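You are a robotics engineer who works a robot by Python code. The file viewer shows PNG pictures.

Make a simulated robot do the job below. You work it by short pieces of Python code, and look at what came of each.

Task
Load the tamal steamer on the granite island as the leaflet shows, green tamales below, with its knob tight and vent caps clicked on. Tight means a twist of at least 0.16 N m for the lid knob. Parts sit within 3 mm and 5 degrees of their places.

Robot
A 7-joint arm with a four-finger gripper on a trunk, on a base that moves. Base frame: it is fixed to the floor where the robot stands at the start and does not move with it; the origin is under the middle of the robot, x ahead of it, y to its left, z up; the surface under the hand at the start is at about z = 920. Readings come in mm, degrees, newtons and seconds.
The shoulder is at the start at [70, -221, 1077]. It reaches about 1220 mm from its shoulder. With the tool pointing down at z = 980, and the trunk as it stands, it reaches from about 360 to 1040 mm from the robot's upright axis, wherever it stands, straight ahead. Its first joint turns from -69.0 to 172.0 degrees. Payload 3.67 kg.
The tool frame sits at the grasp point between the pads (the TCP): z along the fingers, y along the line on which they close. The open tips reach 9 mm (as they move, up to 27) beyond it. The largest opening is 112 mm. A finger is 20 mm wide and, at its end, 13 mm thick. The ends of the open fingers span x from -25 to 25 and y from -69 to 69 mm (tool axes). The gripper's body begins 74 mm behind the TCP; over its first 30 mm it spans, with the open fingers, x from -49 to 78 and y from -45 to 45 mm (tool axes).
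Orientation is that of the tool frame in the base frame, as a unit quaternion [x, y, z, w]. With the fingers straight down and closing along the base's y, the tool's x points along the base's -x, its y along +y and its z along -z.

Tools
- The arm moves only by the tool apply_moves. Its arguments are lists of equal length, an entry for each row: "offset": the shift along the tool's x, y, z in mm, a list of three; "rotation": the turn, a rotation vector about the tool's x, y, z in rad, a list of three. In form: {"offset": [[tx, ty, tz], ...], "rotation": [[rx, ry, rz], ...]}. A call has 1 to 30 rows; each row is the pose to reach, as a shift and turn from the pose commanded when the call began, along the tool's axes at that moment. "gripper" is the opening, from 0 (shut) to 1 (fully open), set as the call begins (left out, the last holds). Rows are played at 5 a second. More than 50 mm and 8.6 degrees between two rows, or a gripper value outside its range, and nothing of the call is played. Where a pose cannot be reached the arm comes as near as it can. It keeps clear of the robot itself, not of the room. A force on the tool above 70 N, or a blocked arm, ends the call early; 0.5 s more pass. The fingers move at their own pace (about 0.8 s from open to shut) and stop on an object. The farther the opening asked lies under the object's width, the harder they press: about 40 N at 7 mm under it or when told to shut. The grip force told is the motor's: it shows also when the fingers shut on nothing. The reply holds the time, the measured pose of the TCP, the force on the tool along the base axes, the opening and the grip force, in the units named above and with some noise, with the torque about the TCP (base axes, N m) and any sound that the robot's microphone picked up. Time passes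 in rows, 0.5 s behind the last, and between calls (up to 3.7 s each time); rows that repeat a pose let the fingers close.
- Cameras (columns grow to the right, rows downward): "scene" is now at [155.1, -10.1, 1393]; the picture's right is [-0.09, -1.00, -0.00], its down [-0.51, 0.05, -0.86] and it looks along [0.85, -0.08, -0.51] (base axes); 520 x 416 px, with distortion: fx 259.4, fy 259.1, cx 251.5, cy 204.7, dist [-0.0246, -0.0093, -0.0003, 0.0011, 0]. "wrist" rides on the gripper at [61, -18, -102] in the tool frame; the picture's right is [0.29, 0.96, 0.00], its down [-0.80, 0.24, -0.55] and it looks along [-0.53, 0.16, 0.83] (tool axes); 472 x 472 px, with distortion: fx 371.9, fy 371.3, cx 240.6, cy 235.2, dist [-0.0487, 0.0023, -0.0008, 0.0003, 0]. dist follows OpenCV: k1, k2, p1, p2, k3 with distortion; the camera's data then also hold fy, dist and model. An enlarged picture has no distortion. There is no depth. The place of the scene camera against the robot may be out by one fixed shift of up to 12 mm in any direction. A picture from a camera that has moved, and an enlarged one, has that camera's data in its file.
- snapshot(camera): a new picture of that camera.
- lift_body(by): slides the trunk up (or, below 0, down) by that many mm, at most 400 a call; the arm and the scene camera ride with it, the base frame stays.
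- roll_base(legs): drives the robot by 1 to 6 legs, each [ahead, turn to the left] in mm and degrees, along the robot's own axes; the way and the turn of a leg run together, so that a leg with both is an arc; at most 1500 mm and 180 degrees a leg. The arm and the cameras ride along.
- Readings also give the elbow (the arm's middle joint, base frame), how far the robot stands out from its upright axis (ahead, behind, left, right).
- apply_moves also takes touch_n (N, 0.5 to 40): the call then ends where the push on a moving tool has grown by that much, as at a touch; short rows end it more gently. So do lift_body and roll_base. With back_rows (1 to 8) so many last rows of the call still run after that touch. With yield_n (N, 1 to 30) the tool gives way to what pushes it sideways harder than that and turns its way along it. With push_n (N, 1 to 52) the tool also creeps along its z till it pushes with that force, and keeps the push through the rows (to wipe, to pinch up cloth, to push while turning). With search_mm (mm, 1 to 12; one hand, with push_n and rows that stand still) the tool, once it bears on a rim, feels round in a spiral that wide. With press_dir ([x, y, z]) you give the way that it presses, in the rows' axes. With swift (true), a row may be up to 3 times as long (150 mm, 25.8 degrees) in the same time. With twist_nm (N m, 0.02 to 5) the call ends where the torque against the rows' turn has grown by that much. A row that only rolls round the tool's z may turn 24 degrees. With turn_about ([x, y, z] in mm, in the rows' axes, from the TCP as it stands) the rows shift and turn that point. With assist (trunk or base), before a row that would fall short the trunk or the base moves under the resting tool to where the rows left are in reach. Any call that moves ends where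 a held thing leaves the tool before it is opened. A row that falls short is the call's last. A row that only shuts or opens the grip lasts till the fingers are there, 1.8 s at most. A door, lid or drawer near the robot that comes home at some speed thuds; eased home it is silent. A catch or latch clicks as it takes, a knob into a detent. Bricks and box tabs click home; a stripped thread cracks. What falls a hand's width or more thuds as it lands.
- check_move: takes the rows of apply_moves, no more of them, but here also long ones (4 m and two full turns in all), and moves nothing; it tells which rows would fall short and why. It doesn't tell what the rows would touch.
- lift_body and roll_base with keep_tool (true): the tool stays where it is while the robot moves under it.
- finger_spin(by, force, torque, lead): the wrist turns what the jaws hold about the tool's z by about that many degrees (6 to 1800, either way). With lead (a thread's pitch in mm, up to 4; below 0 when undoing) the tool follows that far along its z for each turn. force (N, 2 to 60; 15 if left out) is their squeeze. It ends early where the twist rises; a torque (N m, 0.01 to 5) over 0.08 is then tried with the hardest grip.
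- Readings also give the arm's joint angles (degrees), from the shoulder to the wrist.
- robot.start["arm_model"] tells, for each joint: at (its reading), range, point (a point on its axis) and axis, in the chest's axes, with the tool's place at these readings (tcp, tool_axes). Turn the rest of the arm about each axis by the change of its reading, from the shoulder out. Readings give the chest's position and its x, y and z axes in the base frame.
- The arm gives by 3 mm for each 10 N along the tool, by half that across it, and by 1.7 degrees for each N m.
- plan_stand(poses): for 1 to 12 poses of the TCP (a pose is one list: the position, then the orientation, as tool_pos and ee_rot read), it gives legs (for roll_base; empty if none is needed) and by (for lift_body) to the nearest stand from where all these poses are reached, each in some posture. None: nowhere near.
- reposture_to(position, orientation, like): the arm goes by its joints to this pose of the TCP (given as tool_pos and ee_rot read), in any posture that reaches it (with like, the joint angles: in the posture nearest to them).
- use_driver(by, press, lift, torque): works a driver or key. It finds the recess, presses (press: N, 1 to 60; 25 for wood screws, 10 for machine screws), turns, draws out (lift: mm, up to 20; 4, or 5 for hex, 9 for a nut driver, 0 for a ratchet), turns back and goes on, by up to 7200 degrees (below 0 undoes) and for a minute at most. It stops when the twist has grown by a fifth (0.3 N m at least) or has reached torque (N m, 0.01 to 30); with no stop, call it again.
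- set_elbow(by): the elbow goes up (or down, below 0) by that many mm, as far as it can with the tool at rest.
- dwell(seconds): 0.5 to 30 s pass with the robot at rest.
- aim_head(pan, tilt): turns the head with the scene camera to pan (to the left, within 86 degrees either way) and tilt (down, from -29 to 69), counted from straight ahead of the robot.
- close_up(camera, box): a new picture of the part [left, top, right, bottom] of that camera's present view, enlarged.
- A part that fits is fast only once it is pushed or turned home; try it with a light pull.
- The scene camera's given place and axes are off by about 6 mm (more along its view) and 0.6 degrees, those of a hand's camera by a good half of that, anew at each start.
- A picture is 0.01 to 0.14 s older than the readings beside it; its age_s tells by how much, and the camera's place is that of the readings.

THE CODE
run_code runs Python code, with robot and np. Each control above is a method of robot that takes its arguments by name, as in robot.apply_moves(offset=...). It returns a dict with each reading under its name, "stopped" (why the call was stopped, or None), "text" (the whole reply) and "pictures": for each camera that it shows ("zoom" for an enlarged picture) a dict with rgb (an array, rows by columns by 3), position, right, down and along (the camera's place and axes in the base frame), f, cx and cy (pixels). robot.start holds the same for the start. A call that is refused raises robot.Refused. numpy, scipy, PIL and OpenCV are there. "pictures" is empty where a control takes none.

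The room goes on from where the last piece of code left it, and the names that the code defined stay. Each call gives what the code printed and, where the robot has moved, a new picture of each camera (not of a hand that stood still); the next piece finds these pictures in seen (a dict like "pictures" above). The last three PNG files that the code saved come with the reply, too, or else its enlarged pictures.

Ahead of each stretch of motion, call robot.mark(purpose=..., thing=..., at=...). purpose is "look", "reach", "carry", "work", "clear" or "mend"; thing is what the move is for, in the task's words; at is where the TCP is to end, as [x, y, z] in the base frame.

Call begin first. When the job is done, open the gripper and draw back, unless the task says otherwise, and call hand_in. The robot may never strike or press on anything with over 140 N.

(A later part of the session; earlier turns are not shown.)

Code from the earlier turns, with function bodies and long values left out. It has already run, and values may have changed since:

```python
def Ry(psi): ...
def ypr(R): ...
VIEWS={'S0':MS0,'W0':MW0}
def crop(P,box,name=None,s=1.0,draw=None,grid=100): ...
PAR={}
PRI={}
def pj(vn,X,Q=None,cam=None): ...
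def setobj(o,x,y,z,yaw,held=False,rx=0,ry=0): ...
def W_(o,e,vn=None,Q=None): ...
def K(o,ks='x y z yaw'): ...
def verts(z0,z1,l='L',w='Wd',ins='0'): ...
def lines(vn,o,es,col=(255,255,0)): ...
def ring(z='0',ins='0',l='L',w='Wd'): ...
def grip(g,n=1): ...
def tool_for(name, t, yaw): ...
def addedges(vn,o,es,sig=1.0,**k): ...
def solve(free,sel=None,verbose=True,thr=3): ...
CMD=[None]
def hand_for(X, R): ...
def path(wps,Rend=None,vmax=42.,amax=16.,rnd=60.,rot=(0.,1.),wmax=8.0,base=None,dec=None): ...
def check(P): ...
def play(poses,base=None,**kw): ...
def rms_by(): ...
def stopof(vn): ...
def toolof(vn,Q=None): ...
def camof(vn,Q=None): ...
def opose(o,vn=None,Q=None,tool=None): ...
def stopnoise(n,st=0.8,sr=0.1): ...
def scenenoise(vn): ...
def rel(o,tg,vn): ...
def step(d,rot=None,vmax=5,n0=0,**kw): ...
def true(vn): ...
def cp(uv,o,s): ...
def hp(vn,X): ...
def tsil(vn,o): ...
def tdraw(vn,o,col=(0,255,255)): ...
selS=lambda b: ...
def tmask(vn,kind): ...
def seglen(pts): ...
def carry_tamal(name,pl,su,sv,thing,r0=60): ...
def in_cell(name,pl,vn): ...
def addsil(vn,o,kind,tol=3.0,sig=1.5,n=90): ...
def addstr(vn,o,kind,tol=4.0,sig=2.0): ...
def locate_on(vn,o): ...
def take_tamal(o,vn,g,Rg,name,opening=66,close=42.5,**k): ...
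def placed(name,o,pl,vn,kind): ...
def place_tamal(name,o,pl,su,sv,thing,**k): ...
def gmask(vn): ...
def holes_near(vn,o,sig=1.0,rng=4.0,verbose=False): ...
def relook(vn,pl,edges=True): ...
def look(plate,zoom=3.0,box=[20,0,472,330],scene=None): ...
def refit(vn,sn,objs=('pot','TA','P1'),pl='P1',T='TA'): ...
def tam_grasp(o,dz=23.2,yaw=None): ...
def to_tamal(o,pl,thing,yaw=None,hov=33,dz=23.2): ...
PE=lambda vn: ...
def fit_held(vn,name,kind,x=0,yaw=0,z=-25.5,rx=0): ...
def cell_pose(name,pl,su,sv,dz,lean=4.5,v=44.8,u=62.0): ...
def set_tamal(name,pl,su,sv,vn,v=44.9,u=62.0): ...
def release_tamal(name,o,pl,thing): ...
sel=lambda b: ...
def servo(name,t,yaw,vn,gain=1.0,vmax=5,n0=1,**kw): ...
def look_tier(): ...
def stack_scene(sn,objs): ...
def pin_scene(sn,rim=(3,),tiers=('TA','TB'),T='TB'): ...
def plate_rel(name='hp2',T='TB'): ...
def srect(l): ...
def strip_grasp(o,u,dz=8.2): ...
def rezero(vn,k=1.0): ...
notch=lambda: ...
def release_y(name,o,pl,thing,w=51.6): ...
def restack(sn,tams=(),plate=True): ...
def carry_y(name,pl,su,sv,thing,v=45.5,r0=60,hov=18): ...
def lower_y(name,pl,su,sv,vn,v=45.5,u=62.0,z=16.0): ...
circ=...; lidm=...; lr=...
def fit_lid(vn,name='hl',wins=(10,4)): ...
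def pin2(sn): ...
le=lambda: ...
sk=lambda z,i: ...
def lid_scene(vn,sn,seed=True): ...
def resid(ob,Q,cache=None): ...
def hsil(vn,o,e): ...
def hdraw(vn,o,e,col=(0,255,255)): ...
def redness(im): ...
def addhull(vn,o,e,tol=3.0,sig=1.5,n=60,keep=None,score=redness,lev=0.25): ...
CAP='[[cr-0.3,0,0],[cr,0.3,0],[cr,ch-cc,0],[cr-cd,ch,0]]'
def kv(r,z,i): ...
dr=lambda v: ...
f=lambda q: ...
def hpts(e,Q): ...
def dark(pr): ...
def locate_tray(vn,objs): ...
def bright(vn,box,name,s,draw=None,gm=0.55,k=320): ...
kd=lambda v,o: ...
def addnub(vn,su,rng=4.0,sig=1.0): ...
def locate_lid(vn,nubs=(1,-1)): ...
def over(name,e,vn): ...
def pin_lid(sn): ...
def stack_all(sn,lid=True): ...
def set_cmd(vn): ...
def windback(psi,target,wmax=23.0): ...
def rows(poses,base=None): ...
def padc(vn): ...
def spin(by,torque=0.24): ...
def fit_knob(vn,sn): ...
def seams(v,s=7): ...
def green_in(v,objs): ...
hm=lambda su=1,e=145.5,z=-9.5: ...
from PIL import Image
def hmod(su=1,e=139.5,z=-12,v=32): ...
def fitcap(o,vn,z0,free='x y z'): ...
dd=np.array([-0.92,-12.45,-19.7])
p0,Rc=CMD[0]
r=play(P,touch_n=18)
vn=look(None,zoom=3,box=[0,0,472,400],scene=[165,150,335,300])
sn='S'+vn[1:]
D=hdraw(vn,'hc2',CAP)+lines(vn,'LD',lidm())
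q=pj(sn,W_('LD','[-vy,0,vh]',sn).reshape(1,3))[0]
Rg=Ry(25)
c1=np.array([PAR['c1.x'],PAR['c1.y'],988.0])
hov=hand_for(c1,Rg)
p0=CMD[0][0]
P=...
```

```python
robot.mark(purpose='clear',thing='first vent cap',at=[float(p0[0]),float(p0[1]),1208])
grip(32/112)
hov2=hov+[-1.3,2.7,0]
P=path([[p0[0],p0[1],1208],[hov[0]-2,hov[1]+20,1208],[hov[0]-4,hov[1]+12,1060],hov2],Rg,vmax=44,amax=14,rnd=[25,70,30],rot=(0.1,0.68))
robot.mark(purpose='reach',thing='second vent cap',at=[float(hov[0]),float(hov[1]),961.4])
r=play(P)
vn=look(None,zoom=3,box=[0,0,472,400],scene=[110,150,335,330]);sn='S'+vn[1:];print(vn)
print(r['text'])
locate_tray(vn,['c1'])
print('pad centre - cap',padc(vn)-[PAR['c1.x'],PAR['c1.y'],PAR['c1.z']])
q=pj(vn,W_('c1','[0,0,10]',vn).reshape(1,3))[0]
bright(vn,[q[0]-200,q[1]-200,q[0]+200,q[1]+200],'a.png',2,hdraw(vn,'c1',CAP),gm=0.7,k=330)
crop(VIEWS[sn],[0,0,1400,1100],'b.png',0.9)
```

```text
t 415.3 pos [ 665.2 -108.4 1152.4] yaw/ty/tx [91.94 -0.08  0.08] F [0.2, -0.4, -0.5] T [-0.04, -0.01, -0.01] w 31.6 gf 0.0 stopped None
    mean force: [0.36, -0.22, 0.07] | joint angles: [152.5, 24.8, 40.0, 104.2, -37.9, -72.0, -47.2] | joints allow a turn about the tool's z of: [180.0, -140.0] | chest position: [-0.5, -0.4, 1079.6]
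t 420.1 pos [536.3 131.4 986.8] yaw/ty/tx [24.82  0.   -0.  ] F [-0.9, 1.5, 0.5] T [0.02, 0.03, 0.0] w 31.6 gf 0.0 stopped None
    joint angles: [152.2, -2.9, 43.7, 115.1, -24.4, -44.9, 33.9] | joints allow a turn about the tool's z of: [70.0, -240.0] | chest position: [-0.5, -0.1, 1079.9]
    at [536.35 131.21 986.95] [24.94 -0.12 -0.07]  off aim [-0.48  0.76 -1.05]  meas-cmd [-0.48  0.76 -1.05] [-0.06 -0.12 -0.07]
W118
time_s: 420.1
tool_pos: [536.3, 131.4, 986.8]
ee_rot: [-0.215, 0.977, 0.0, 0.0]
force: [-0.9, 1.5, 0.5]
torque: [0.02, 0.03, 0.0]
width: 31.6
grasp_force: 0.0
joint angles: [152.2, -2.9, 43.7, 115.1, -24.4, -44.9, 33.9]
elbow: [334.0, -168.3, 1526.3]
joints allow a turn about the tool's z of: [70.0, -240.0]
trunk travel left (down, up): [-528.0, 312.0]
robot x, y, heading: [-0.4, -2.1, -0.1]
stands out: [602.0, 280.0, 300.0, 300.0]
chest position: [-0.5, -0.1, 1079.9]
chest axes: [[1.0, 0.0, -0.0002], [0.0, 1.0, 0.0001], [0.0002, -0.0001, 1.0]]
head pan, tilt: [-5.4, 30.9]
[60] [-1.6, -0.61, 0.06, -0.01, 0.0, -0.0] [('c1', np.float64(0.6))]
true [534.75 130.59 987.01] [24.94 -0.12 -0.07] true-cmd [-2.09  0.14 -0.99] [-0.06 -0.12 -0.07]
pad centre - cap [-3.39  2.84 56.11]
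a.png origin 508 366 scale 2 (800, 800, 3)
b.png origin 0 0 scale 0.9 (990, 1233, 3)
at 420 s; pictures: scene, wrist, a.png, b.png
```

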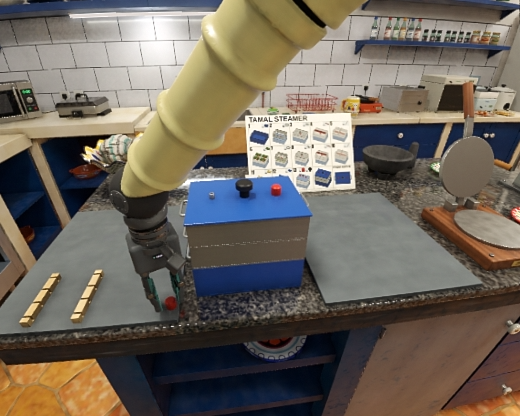

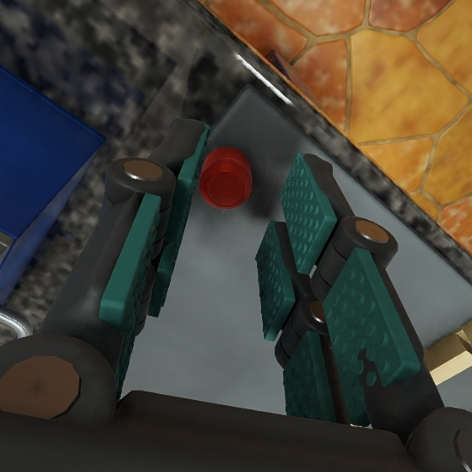

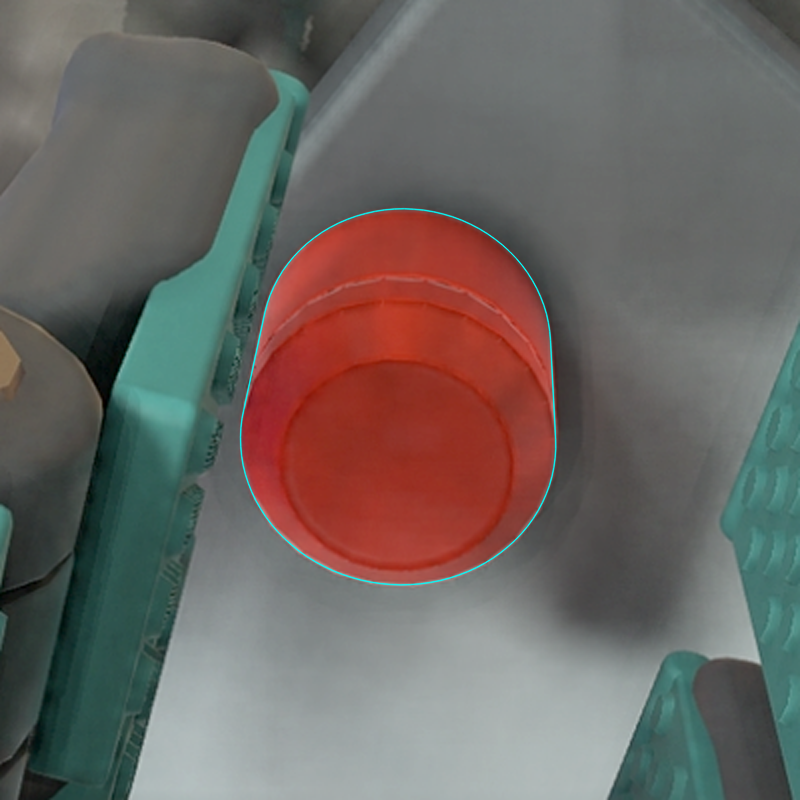

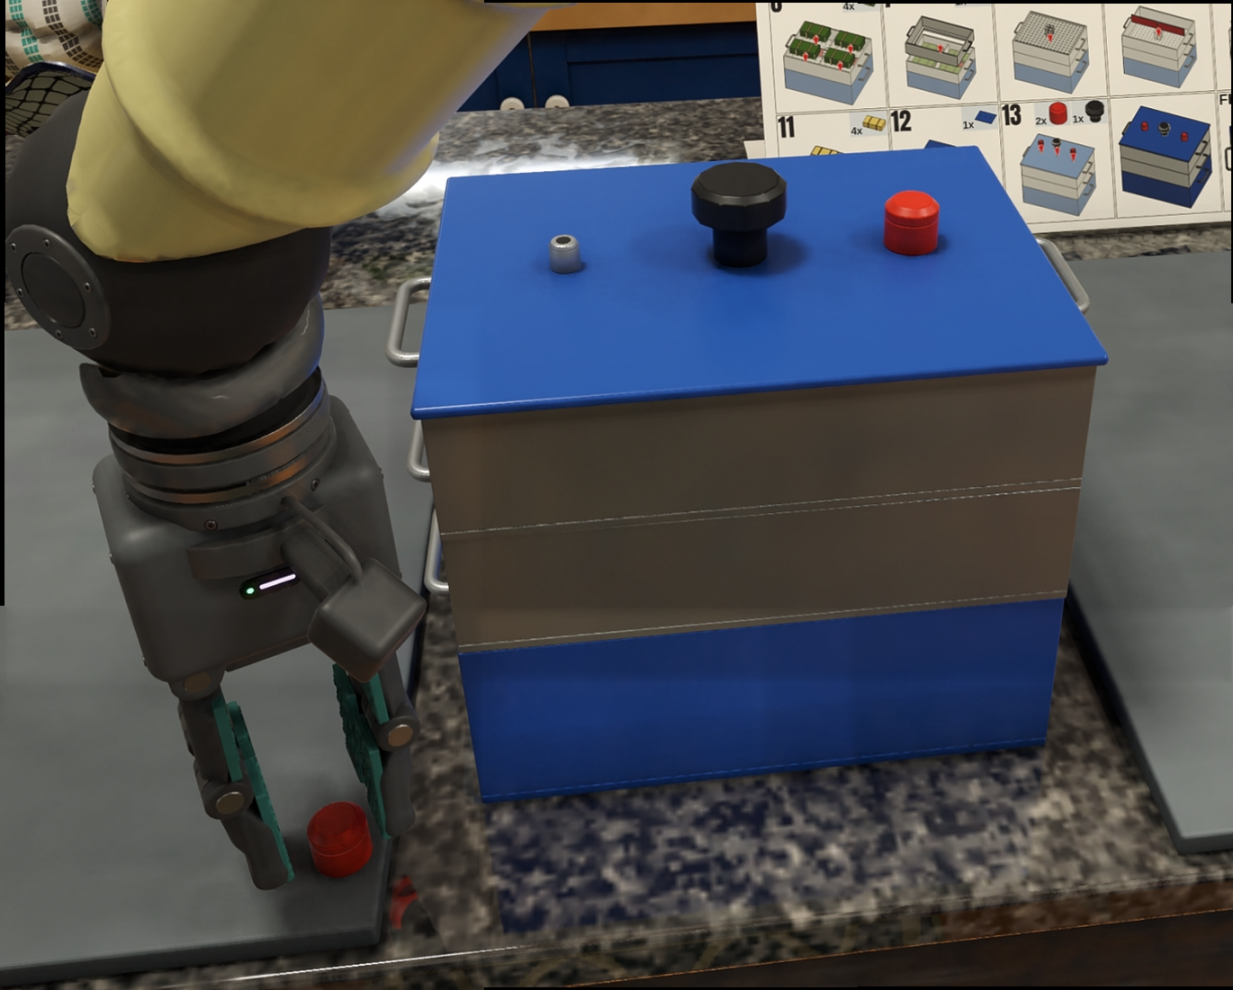

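```python
p0,Rc=CMD[0];d=np.array([3.39,-2.84,-25.5])
P=[(p0+[d[0]*u,d[1]*u,d[2]*w],Rc) for u,w in[(0.6,0.15),(1,0.42),(1,0.72),(1,0.92),(1,1)]]
r=play(P)
grip(0)
vn=look(None,zoom=3,box=[0,0,472,400],scene=[110,230,230,330]);sn='S'+vn[1:];print(vn)
setobj('hc1',0.48,0.88,-30.5,0,True)
fitcap('hc1',vn,-30.5)
q=pj(vn,W_('hc1','[0,0,10]',vn).reshape(1,3))[0]
bright(vn,[q[0]-200,q[1]-200,q[0]+200,q[1]+200],'a.png',2,hdraw(vn,'hc1',CAP),gm=0.6,k=350)
nubL=W_('LD','[vy,0,vh]').reshape(3)
pt,Rt=tool_for('hc1',nubL+[0,12,24],92);print(pt,ypr(Rt))
p0=CMD[0][0]
P=path([[p0[0]-3,p0[1]+9,1020],[p0[0]-1,p0[1]+14,1204],[pt[0]-20,pt[1]+18,1204],pt],Rt,vmax=44,amax=14,rnd=[30,55,25],rot=(0.36,0.95))
for p,R in P:print(p.round(1),ypr(R))
check(P)
```

```text
t 421.4 pos [540.6 127.2 961.8] yaw/ty/tx [24.82  0.   -0.  ] F [-0.9, 0.3, 0.0] T [0.02, -0.02, 0.01] w 31.6 gf 0.0 stopped None
    joint angles: [150.3, -3.6, 42.6, 115.9, -26.1, -42.3, 34.8] | joints allow a turn about the tool's z of: [60.0, -240.0] | chest position: [1.1, -0.3, 1080.5]
    at [540.07 127.13 960.52] [24.9  -0.06 -0.03]  off aim [-0.16 -0.48 -1.98]  meas-cmd [-0.16 -0.48 -1.98] [-0.1  -0.06 -0.03]
t 422.0 pos [540.9 127.1 961.6] yaw/ty/tx [24.82  0.02  0.11] F [0.5, 0.4, -0.5] T [-0.02, 0.0, -0.02] w 19.3 gf 39.7 stopped None
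    mean force: [-0.5, -0.37, 0.02] | joint angles: [150.3, -3.6, 42.6, 115.8, -26.1, -42.3, 34.8] | joints allow a turn about the tool's z of: [60.0, -240.0] | chest position: [1.2, -0.2, 1080.5]
W119
hc1.x=0.85±0.15  hc1.y=0.83±0.09  hc1.z=-30.26±0.27
n 1 rms 4.83
44
a.png origin 534 453 scale 2 (800, 800, 3)
[ 660.44   43.92 1186.23] [92.  0. -0.]
[540.  128.2 966. ] [25.  0. -0.]
[539.5 129.8 976.4] [25.  0. -0.]
[538.6 132.5 993.8] [25.  0. -0.]
[ 537.8  135.2 1015.7] [25.  0. -0.]
[ 537.5  136.9 1037.8] [25.  0. -0.]
[ 537.7  137.7 1059.9] [25.  0. -0.]
[ 537.9  138.3 1082. ] [25.  0. -0.]
[ 538.1  138.9 1104.2] [25.97  0.   -0.  ]
[ 538.4  139.5 1126.3] [30.98  0.   -0.  ]
[ 538.6  140.1 1148.4] [37.17  0.   -0.  ]
[ 540.9  139.1 1170.3] [44.23  0.   -0.  ]
[ 549.4  133.1 1189.6] [51.86  0.   -0.  ]
[ 564.3  121.7 1200.9] [59.74  0.   -0.  ]
[ 581.5  108.3 1204. ] [67.58  0.   -0.  ]
[ 598.9   94.6 1204. ] [75.06  0.   -0.  ]
[ 616.3   80.9 1204. ] [81.88  0.   -0.  ]
[ 633.6   67.1 1202.5] [87.73  0.   -0.  ]
[ 646.2   56.6 1197.5] [91.42  0.   -0.  ]
[ 654.3   49.4 1191.7] [92.  0. -0.]
[ 658.9   45.3 1187.6] [92.  0. -0.]
[ 660.4   43.9 1186.2] [92.  0. -0.]
21 rows: every row is in reach
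at 422 s; pictures: scene, wrist, a.png
```

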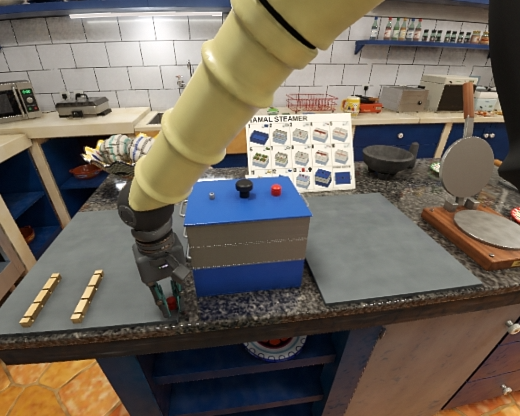

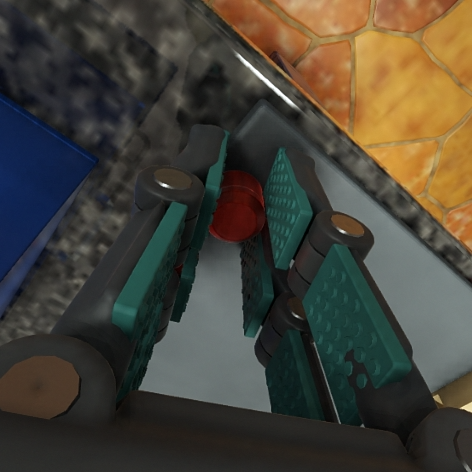

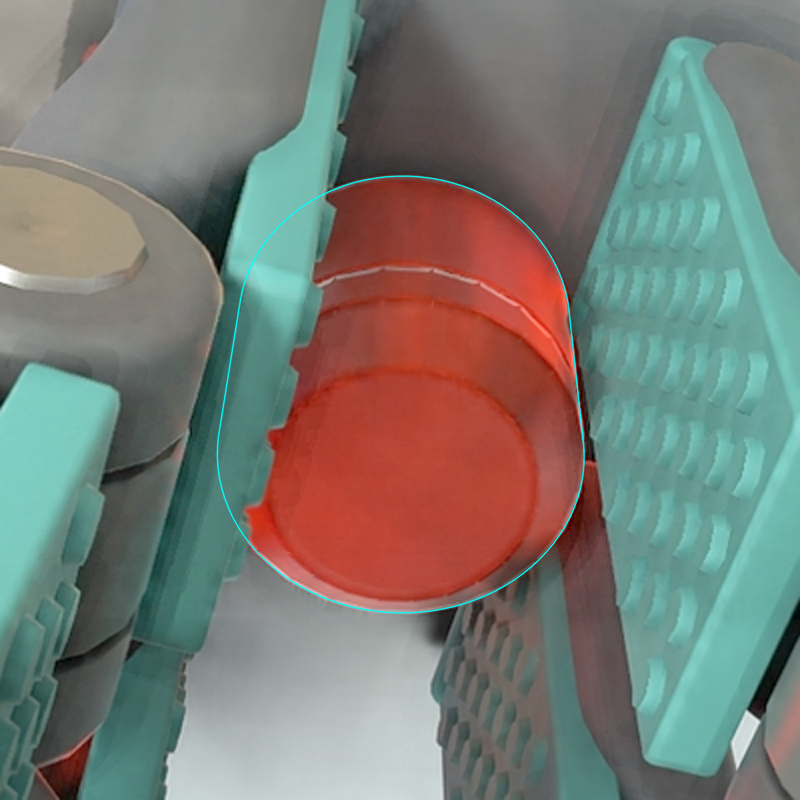

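```python
P=path([[p0[0]-3,p0[1]+9,1020],[p0[0]-1,p0[1]+14,1204],[pt[0]-20,pt[1]+18,1204],pt],Rt,vmax=44,amax=14,rnd=[30,55,25],rot=(0.26,0.98))
print(len(P));check(P)
robot.mark(purpose='carry',thing='second vent cap',at=[660.4,32.0,1150])
r=play(P)
vn=look(None,zoom=3,box=[0,0,472,400],scene=[165,150,335,300]);sn='S'+vn[1:];print(vn)
print(r['text'])
locate_lid(vn,nubs=(1,))
fitcap('hc1',vn,-30.4)
d=over('hc1','[vy,0,vh]',vn)
q=pj(vn,W_('hc1','[0,0,10]',vn).reshape(1,3))[0]
D=hdraw(vn,'hc1',CAP)+lines(vn,'LD',lidm()+circ('vy',3,'vh'))
bright(vn,[q[0]-200,q[1]-300,q[0]+200,q[1]+150],'a.png',2.5,D,gm=0.7,k=300)
bright(vn,[0,0,1416,1200],'b.png',0.8,D,gm=0.8,k=280)
```

```text
18
18 rows: every row is in reach
t 426.0 pos [ 659.8   44.2 1188.7] yaw/ty/tx [92.11 -0.17 -0.16] F [0.1, -0.6, 0.6] T [0.02, 0.02, 0.0] w 19.3 gf 39.9 stopped None
    joint angles: [142.6, 17.9, 58.9, 95.8, -41.3, -79.6, -33.2] | joints allow a turn about the tool's z of: [190.0, -160.0] | chest position: [1.2, -0.5, 1080.0]
    at [ 659.89   43.02 1187.  ] [92.08 -0.16 -0.04]  off aim [-0.55 -0.9   0.77]  meas-cmd [-0.55 -0.9   0.77] [ 0.08 -0.16 -0.04]
W120
time_s: 426.0
tool_pos: [659.8, 44.2, 1188.7]
ee_rot: [0.72, -0.694, 0.002, 0.0]
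force: [0.1, -0.6, 0.6]
torque: [0.02, 0.02, 0.0]
width: 19.3
grasp_force: 39.9
joint angles: [142.6, 17.9, 58.9, 95.8, -41.3, -79.6, -33.2]
elbow: [394.0, -350.6, 1467.5]
joints allow a turn about the tool's z of: [190.0, -160.0]
trunk travel left (down, up): [-528.0, 312.0]
robot x, y, heading: [-0.4, -2.1, -0.1]
stands out: [718.0, 280.0, 300.0, 441.0]
chest position: [1.2, -0.5, 1080.0]
chest axes: [[1.0, 0.0, -0.0002], [0.0, 1.0, 0.0004], [0.0002, -0.0004, 1.0]]
head pan, tilt: [-5.4, 30.9]
nubs [0.94] [1.05, 1.14, -0.94, 0.02, -0.05, 0.03] [np.float64(0.3), np.float64(0.5), np.float64(0.5), np.float64(0.4)]
true [ 660.94   44.16 1186.06] [92.11 -0.2  -0.02] true-cmd [ 0.5   0.24 -0.17] [ 0.11 -0.2  -0.02]
hc1.x=1.08±0.15  hc1.y=0.90±0.08  hc1.z=-30.58±0.27
n 1 rms 5.08
46
hc1 bottom minus [vy,0,vh] [ 0.52 12.45 23.51] tilt [-0.2  -0.02] 0.2
a.png origin 534 354 scale 2.5 (1125, 1000, 3)
b.png origin 0 0 scale 0.8 (960, 1133, 3)
at 426 s; pictures: scene, wrist, a.png, b.png
```

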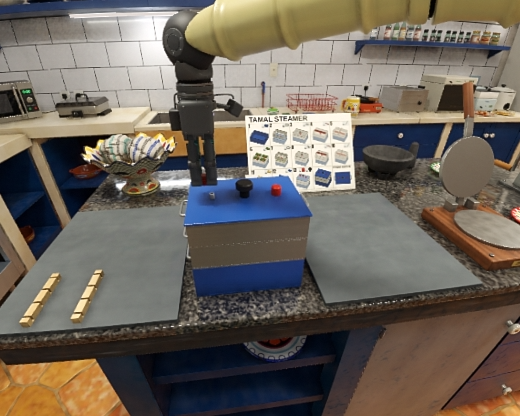

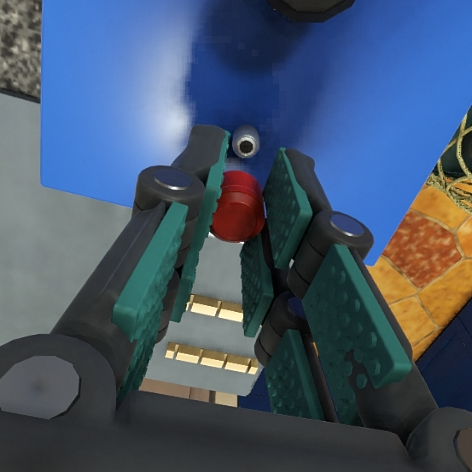

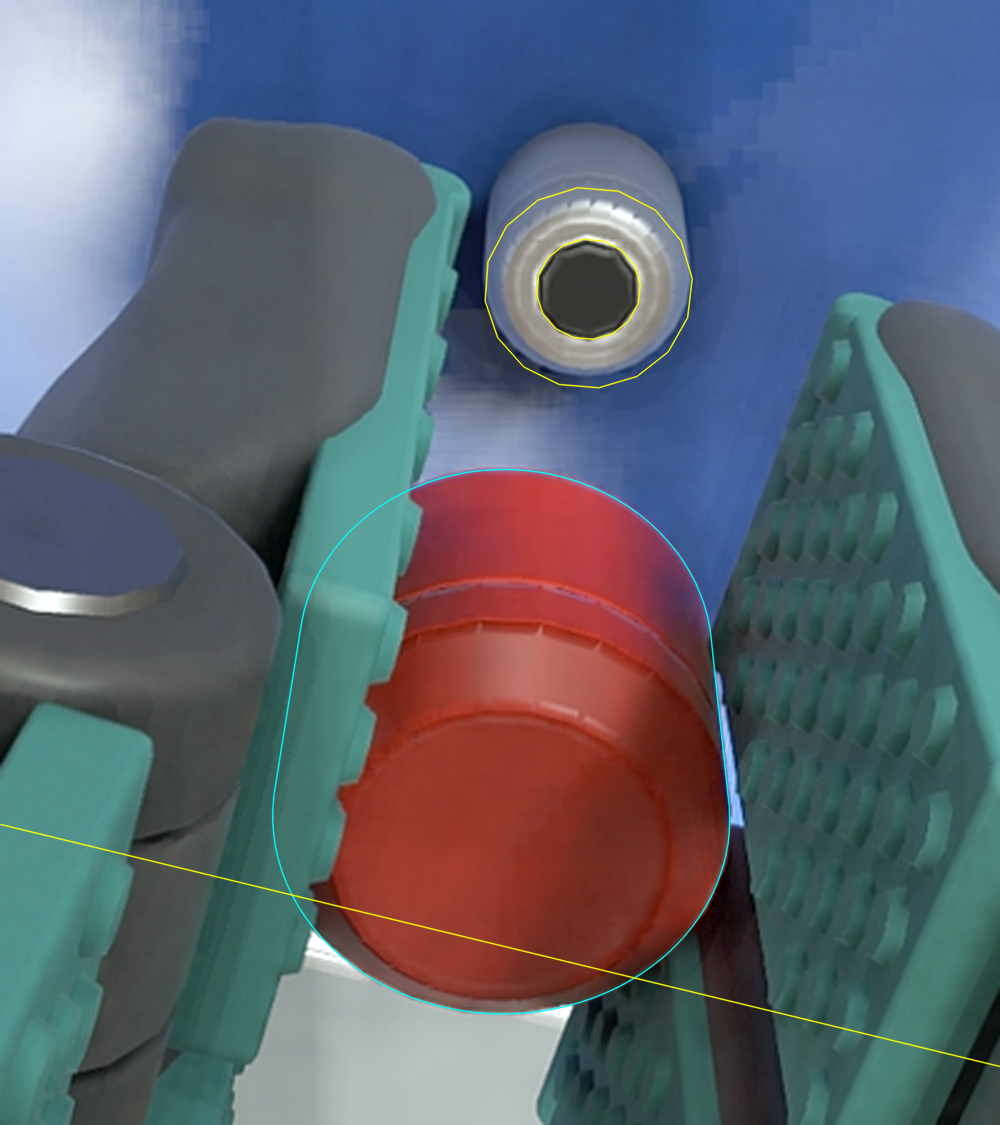

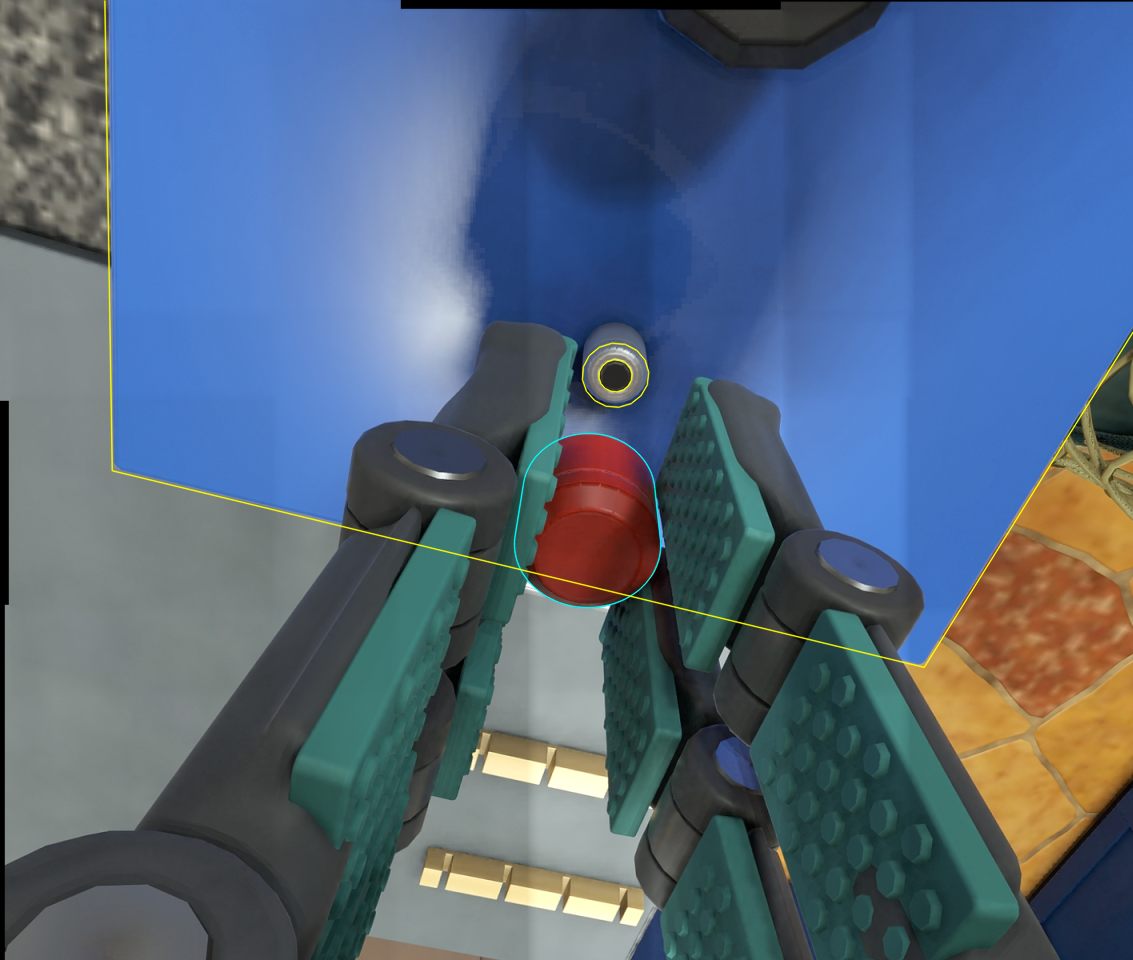

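```python
p0,Rc=CMD[0];dd=np.array([-0.55,-12.1,-20.5])
P=[(p0+[dd[0]*u,dd[1]*u,dd[2]*w],Rc) for u,w in[(0.3,0.15),(0.72,0.48),(0.95,0.8),(1,1)]]
r=play(P)
vn=look(None,zoom=3,box=[0,0,472,400],scene=[165,150,335,300]);sn='S'+vn[1:];print(vn)
locate_lid(vn,nubs=())
d=over('hc1','[vy,0,vh]',vn)
D=hdraw(vn,'hc1',CAP)+lines(vn,'LD',lidm())
bright(vn,[0,0,1416,1200],'b.png',0.8,D,gm=0.8,k=280)
q=pj(sn,W_('LD','[vy,0,vh]',sn).reshape(1,3))[0]
bright(sn,[q[0]-80,q[1]-100,q[0]+80,q[1]+60],'a.png',5,None,gm=0.7,k=300)
```

```text
t 427.1 pos [ 660.4   31.9 1166.2] yaw/ty/tx [91.94 -0.16 -0.16] F [0.7, -0.9, 0.6] T [0.0, -0.01, 0.0] w 19.3 gf 39.8 stopped None
    joint angles: [142.2, 18.9, 57.7, 98.0, -42.3, -77.7, -33.1] | joints allow a turn about the tool's z of: [190.0, -160.0] | chest position: [1.2, -0.3, 1080.0]
    at [ 660.24   31.22 1165.85] [92.09 -0.14 -0.1 ]  off aim [ 0.35 -0.6   0.12]  meas-cmd [ 0.35 -0.6   0.12] [ 0.09 -0.14 -0.1 ]
W121
nubs [] [0.72, 1.25, -0.85, 0.01, -0.02, 0.01] [np.float64(0.4), np.float64(0.3), np.float64(0.3)]
true [ 660.96   32.46 1165.  ] [92.11 -0.16 -0.09] true-cmd [ 1.07  0.64 -0.73] [ 0.11 -0.16 -0.09]
hc1 bottom minus [vy,0,vh] [0.52 0.72 2.44] tilt [-0.16 -0.09] 0.18
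b.png origin 0 0 scale 0.8 (960, 1133, 3)
a.png origin 204 163 scale 5 (800, 800, 3)
at 427 s; pictures: scene, wrist, b.png, a.png
```

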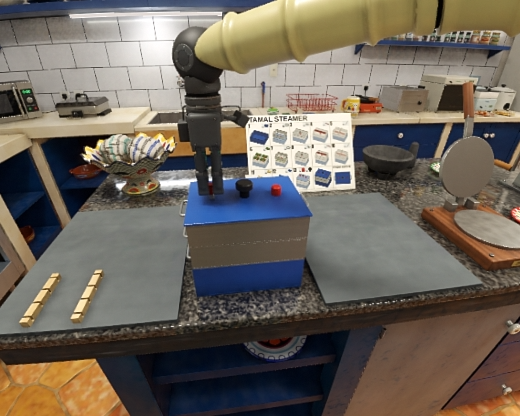

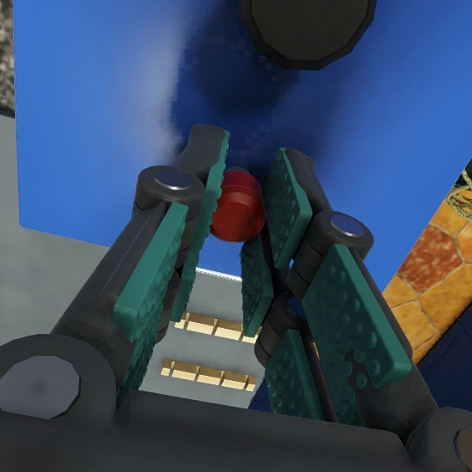

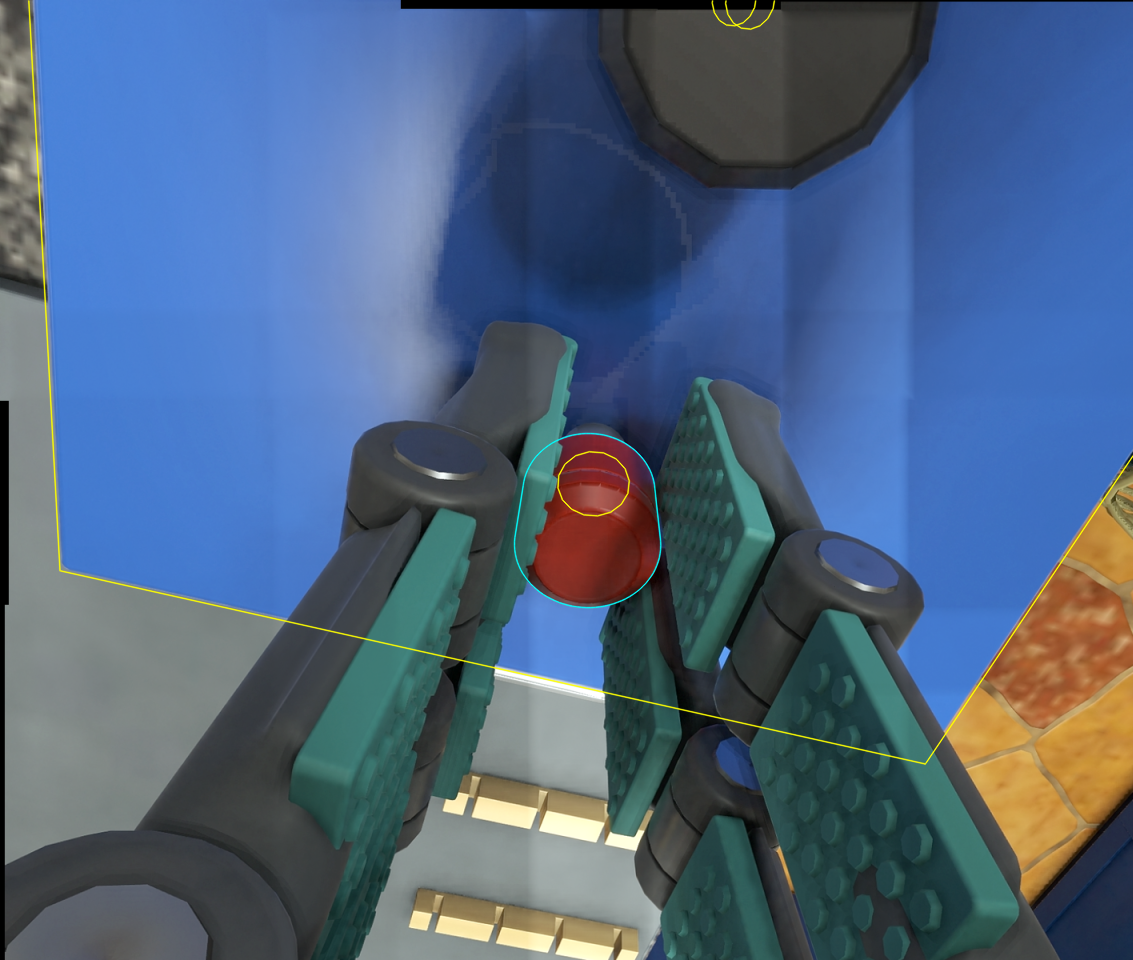

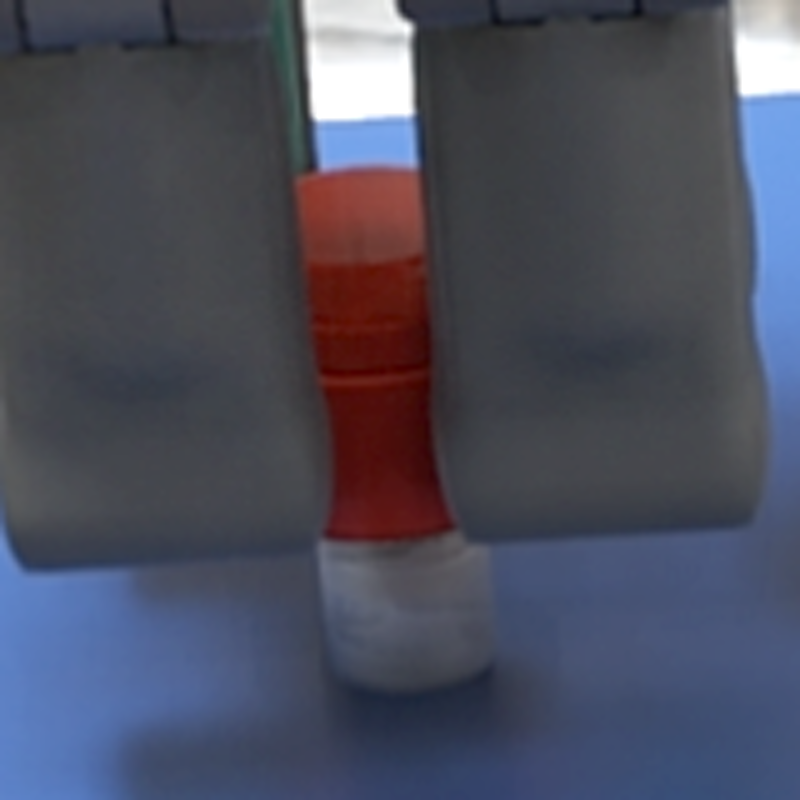

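```python
p0,Rc=CMD[0]
P=[(p0+[-0.55,-0.7,-z],Rc) for z in(0.8,2.4,4.6,7,9.4,11.8,14,16,17.8,19.4,21,22.5,24)]
robot.mark(purpose='work',thing='second vent cap',at=[660.4,31.8,1150])
r=play(P,touch_n=18)
print(r['text'])
vn=look(None,zoom=3,box=[0,0,472,400],scene=[165,150,335,300]);sn='S'+vn[1:];print(vn)
locate_lid(vn,nubs=())
fitcap('hc1',vn,-30.4)
d=over('hc1','[vy,0,vh]',vn)
q=pj(sn,W_('LD','[vy,0,vh]',sn).reshape(1,3))[0]
bright(sn,[q[0]-80,q[1]-100,q[0]+80,q[1]+60],'a.png',5,None,gm=0.7,k=300)
```

```text
t 430.2 pos [ 659.2   30.1 1151.7] yaw/ty/tx [91.94  0.08  0.08] F [0.3, -0.8, 1.4] T [0.02, 0.1, 0.01] w 19.3 gf 39.7 stopped stopped in row 13: the force on the tool changed by as much as was asked; the commanded pose now lies on the row's line, as far along as the tool got
    joint angles: [141.5, 19.2, 57.5, 99.0, -42.9, -76.6, -32.6] | joints allow a turn about the tool's z of: [190.0, -160.0] | chest position: [-0.1, -0.1, 1078.4] | heard: snap | stopped in row 13: the force on the tool changed by as much as was asked; the commanded pose now lies on the row's line, as far along as the tool got
    at [ 659.7    31.67 1150.98] [92.01 -0.02  0.08]  off aim [0.37 0.54 9.25]  meas-cmd [0.37 0.54 0.  ] [ 0.01 -0.02  0.08]
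time_s: 430.2
tool_pos: [659.2, 30.1, 1151.7]
ee_rot: [0.719, -0.695, -0.001, 0.0]
force: [0.3, -0.8, 1.4]
torque: [0.02, 0.1, 0.01]
width: 19.3
grasp_force: 39.7
joint angles: [141.5, 19.2, 57.5, 99.0, -42.9, -76.6, -32.6]
elbow: [396.4, -366.1, 1460.6]
joints allow a turn about the tool's z of: [190.0, -160.0]
trunk travel left (down, up): [-527.0, 313.0]
robot x, y, heading: [-0.4, -2.1, -0.1]
stands out: [719.0, 280.0, 300.0, 453.0]
chest position: [-0.1, -0.1, 1078.4]
chest axes: [[1.0, 0.0, -0.0001], [0.0, 1.0, 0.0003], [0.0001, -0.0003, 1.0]]
head pan, tilt: [-5.4, 30.9]
heard: snap
stopped in row 13: the force on the tool changed by as much as was asked; the commanded pose now lies on the row's line, as far along as the tool got
W122
nubs [] [0.73, 0.19, -0.46, 0.01, -0.03, 0.03] [np.float64(1.3), np.float64(0.5)]
true [ 660.43   31.86 1150.51] [92.04 -0.05  0.08] true-cmd [ 1.09  0.74 -0.46] [ 0.04 -0.05  0.08]
hc1.x=1.26±0.16  hc1.y=1.13±0.09  hc1.z=-31.58±0.30
n 1 rms 4.94
43
hc1 bottom minus [vy,0,vh] [ -0.3    0.39 -13.03] tilt [-0.05  0.08] 0.1
a.png origin 204 160 scale 5 (800, 800, 3)
at 430 s; pictures: scene, wrist, a.png
```

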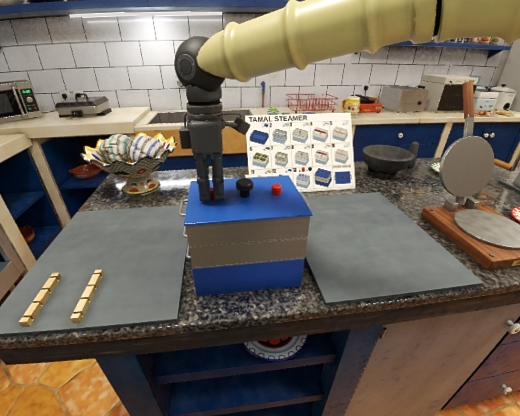

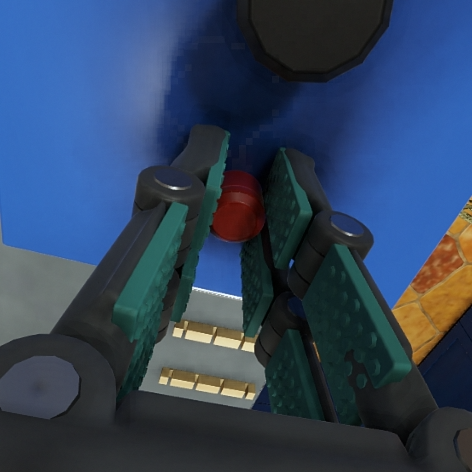

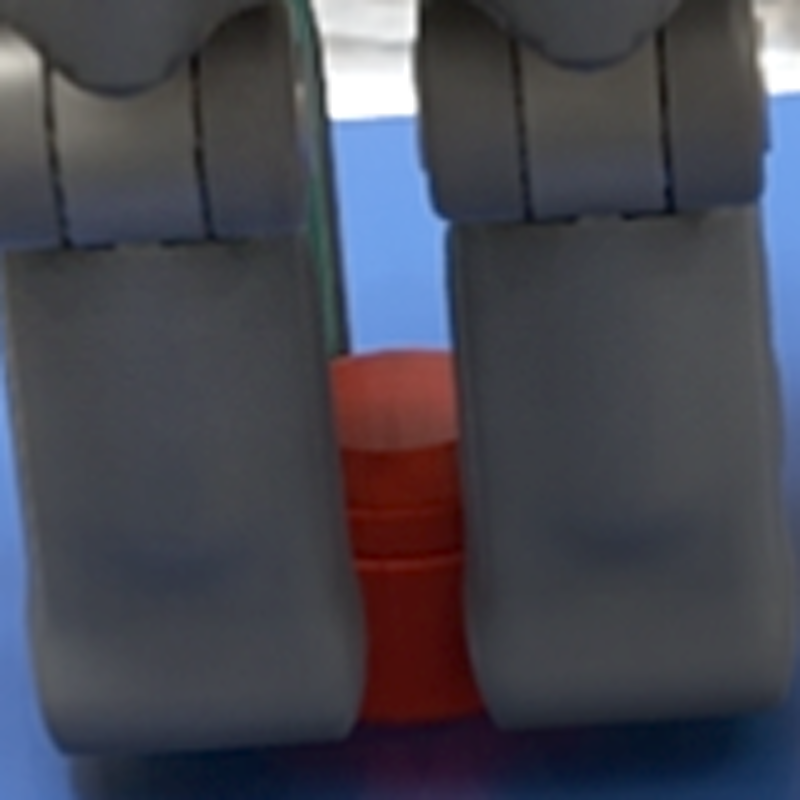

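```python
p0,Rc=CMD[0]
end=[625,-5,1300]
P=path([[p0[0],p0[1],1225],end],Rc,vmax=40,amax=12,rnd=[30])
check(P)
robot.mark(purpose='clear',thing='second vent cap',at=end)
grip(34/112)
r=play(P,gripper=1.0)
print(r['text'])
vn=look(None,zoom=3,box=[0,0,472,400],scene=[165,150,335,300]);sn='S'+vn[1:];print(vn)
_add=addnub
addnub=lambda *a,**k:None
try:
    pin2(sn)
    for o in('TA','TB'):
        for k in K(o):PRI[k]=(PAR[k] if k[-1]!='z' else {'TA':1058.45,'TB':1114.03}[o],dict(x=1,y=3,z=1.0,w=0.4)[k[-1]])
        for win in(12,4):
            addedges(sn,o,verts('0','-Ht')[::3],win=win,minlen=60,tr=(0.2,0.85));solve(K(o),lambda b:b['vn']==sn and b['o']==o,verbose=False)
        rel(o,'pot',sn)
    for k,s in dict(x=2,y=3,z=0.5,yaw=1,rx=0.5,ry=0.5).items():PRI['LD.'+k]=(dict(z=1119.45,rx=0,ry=0).get(k,PAR['LD.'+k]),s)
    sel=lambda b:b['o']=='LD' and b['vn']==sn
    for win in(6,2.5):
        addedges(sn,'LD',le(),win=win,minlen=100,tr=(0.05,0.95));solve(K('LD','x y z yaw rx ry'),sel,verbose=win<3)
    rel('LD','TB',sn);rel('LD','pot',sn)
finally:addnub=_add
Image.fromarray(seams(sn)).save('a.png')
crop(VIEWS[sn],[0,0,1400,1100],'b.png',1.2)
```

```text
8 rows: every row is in reach
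t 430.9 pos [ 659.9   31.2 1152.1] yaw/ty/tx [91.94  0.08  0.08] F [-0.6, 0.1, -0.2] T [0.03, 0.04, 0.03] w 33.7 gf 0.1 stopped None
    mean force: [0.07, -0.15, 0.72] | joint angles: [141.5, 19.2, 57.4, 99.0, -42.9, -76.6, -32.6] | joints allow a turn about the tool's z of: [190.0, -160.0] | chest position: [-0.1, -0.1, 1078.6]
t 433.0 pos [ 624.6   -4.8 1300.7] yaw/ty/tx [91.94  0.08  0.08] F [0.2, -0.2, -0.3] T [0.0, 0.01, -0.03] w 112.0 gf 0.0 stopped None
    joint angles: [149.6, 22.2, 60.7, 92.9, -36.7, -89.8, -36.4] | joints allow a turn about the tool's z of: [230.0, -150.0] | chest position: [0.5, 0.3, 1078.6]
    at [ 624.41   -3.02 1300.04] [92.13  0.18  0.17]  off aim [-0.59  1.98  0.04]  meas-cmd [-0.59  1.98  0.04] [0.13 0.18 0.17]
time_s: 433.0
tool_pos: [624.6, -4.8, 1300.7]
ee_rot: [0.719, -0.695, -0.001, 0.0]
force: [0.2, -0.2, -0.3]
torque: [0.0, 0.01, -0.03]
width: 112.0
grasp_force: 0.0
joint angles: [149.6, 22.2, 60.7, 92.9, -36.7, -89.8, -36.4]
elbow: [335.8, -388.6, 1496.5]
joints allow a turn about the tool's z of: [230.0, -150.0]
trunk travel left (down, up): [-527.0, 313.0]
robot x, y, heading: [-0.4, -2.1, -0.1]
stands out: [703.0, 280.0, 300.0, 482.0]
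chest position: [0.5, 0.3, 1078.6]
chest axes: [[1.0, 0.0, -0.0002], [0.0, 1.0, 0.0003], [0.0002, -0.0003, 1.0]]
head pan, tilt: [-5.4, 30.9]
W123

n 4 rms 0.29
scene [1.0, 0.21, -0.91, -0.03, -0.0, 0.01]
TA minus pot [-0.09 -0.46 55.48] [ 0.03  0.   -0.  ]
TB minus pot [  0.05  -0.38 111.06] [ 0.06  0.   -0.  ]
LD.x=663.55±0.42  LD.y=-38.45±0.14  LD.z=1119.06±0.22  LD.yaw=92.47±0.13  LD.rx=-0.03±0.12  LD.ry=-0.09±0.07
n 4 rms 0.4
LD minus TB [ 1.25 -0.35  5.03] [ 0.44 -0.09 -0.03]
LD minus pot [  1.3   -0.74 116.09] [ 0.5  -0.09 -0.03]
b.png origin 0 0 scale 1.2 (1092, 1232, 3)
at 433 s; pictures: scene, wrist, a.png, b.png
```

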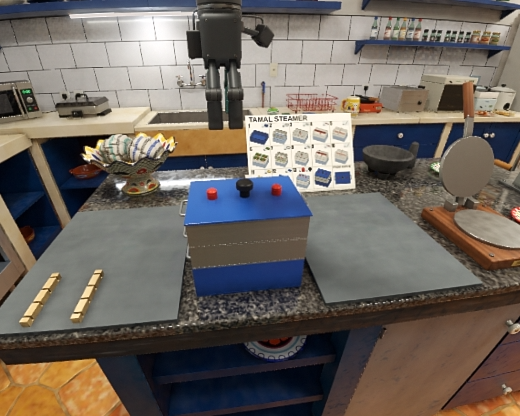

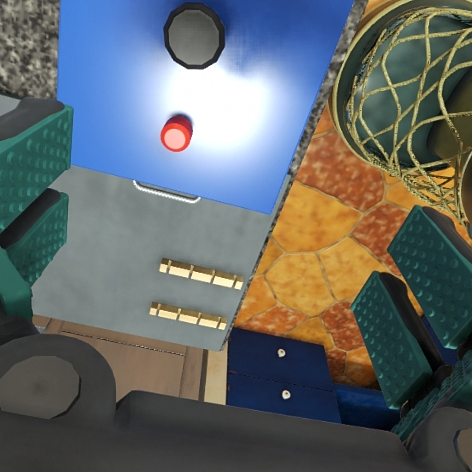

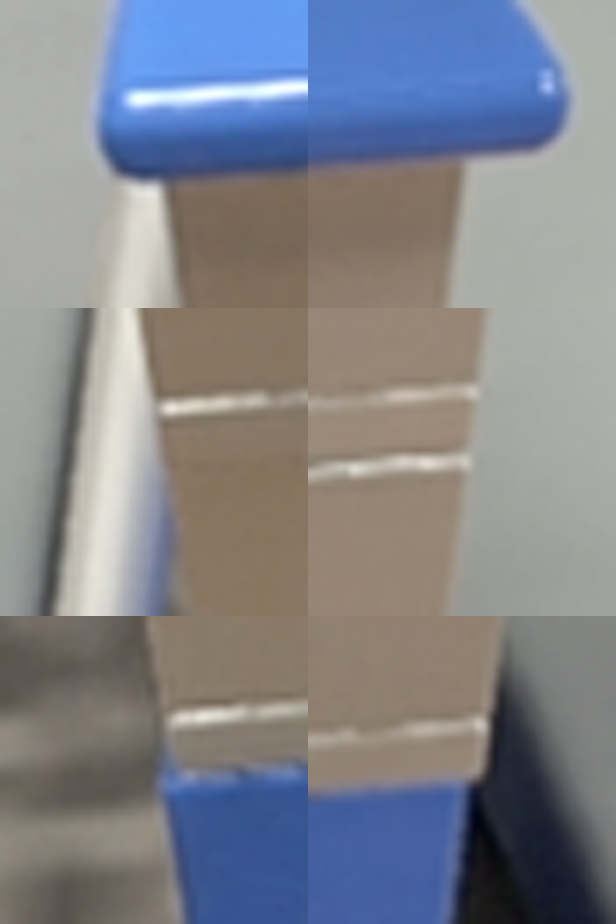

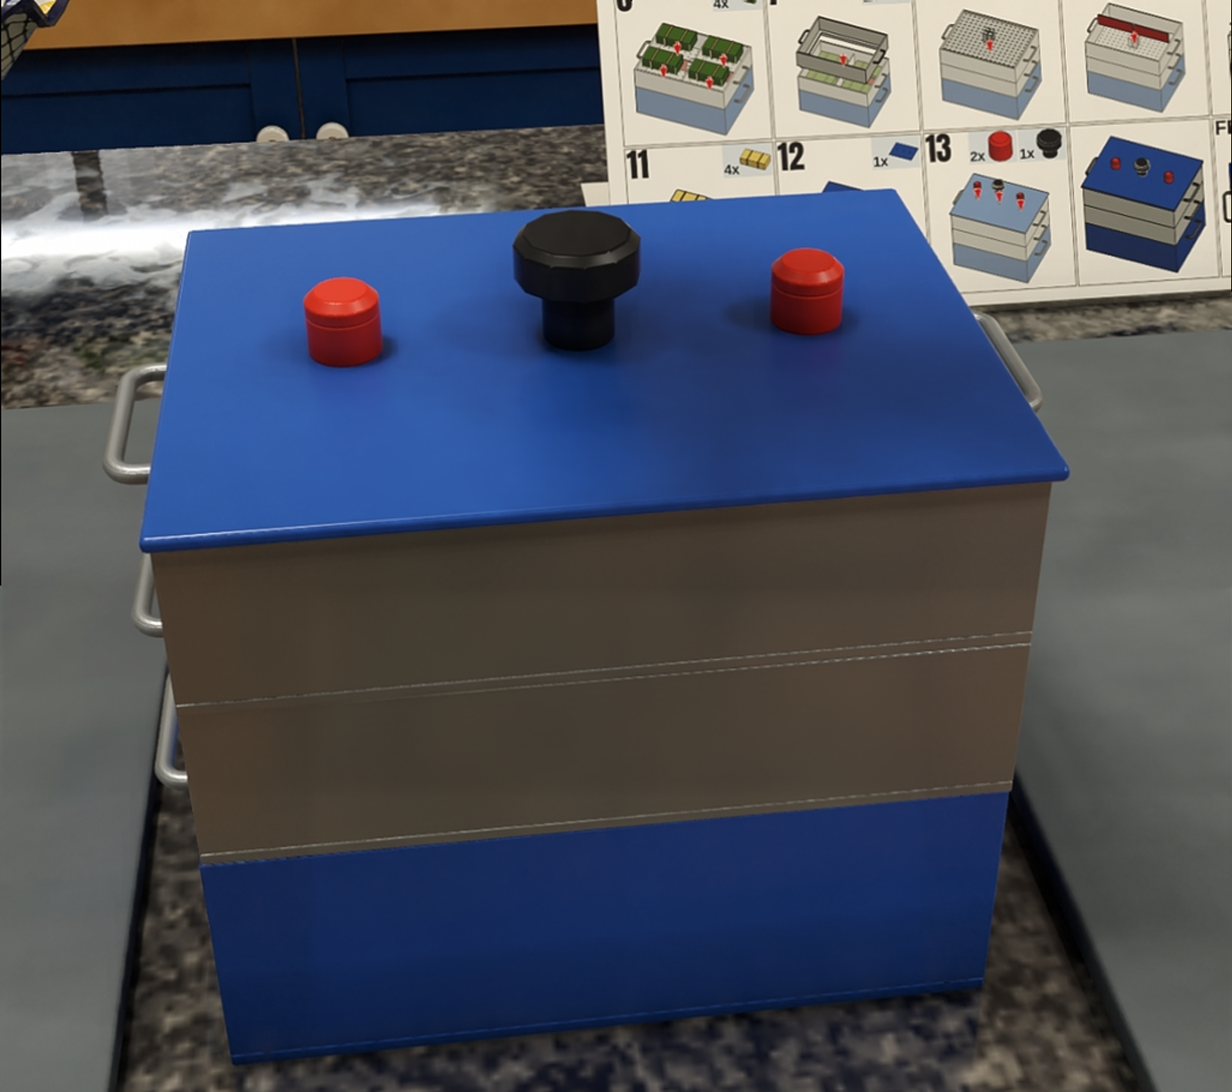

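```python
res=[]
for o,su in(('fL',1),('fR',-1)):
    X=W_('LD',f'[{su}*vy,0,0]').reshape(3);setobj(o,*X,0)
    for k,s,v in zip(K(o,'x y z'),(0.3,2,3),X):PRI[k]=(v,s)
    for tol in(2.5,1.2):
        n=addhull(sn,o,CAP,tol=tol,sig=1.0);solve(K(o,'x y z'),lambda b:b['o']==o and b['vn']==sn,verbose=False)
    t=opose(o,sn)[0];print(o,n,'minus its seat on lid',(t-X).round(2),' minus nominal on pot',(t-W_('pot',f'[{su}*vy,0,116.4]').reshape(3)).round(2))
D=hdraw(sn,'fL',CAP)+hdraw(sn,'fR',CAP)+lines(sn,'LD',lr())
bright(sn,[100,140,920,480],'a.png',1.65,D,gm=0.8,k=280)
# lid against the upper tier's handle in the hand camera
locate_lid(vn,nubs=())
D=lines(vn,'TB',hmod(1,141,-15.5,29))+lines(vn,'LD',ring('-0.6','0.2','LL','LW'),(255,0,0))
bright(vn,[150,0,1000,750],'b.png',1.4,D,gm=1,k=255)
a=robot.snapshot(camera='scene')['pictures']['scene']['rgb'];Image.fromarray(a).resize((1040,832),Image.LANCZOS).save('s.png')
```

```text
fL 60 minus its seat on lid [-0.13 -0.15  0.3 ]  minus nominal on pot [ 0.55 -0.91 -0.05]
fR 60 minus its seat on lid [-0.08 -0.3   0.19]  minus nominal on pot [ 1.83 -1.01 -0.09]
a.png origin 100 140 scale 1.65 (561, 1353, 3)
nubs [] [1.59, -1.58, 0.23, -0.03, -0.03, -0.01] [np.float64(0.4), np.float64(0.3), np.float64(0.4)]
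true [ 626.     -4.6  1300.27] [92.12  0.15  0.14] true-cmd [1.   0.4  0.27] [0.12 0.15 0.14]
b.png origin 150 0 scale 1.4 (1050, 1190, 3)
at 433 s; pictures: a.png, b.png, s.png
```

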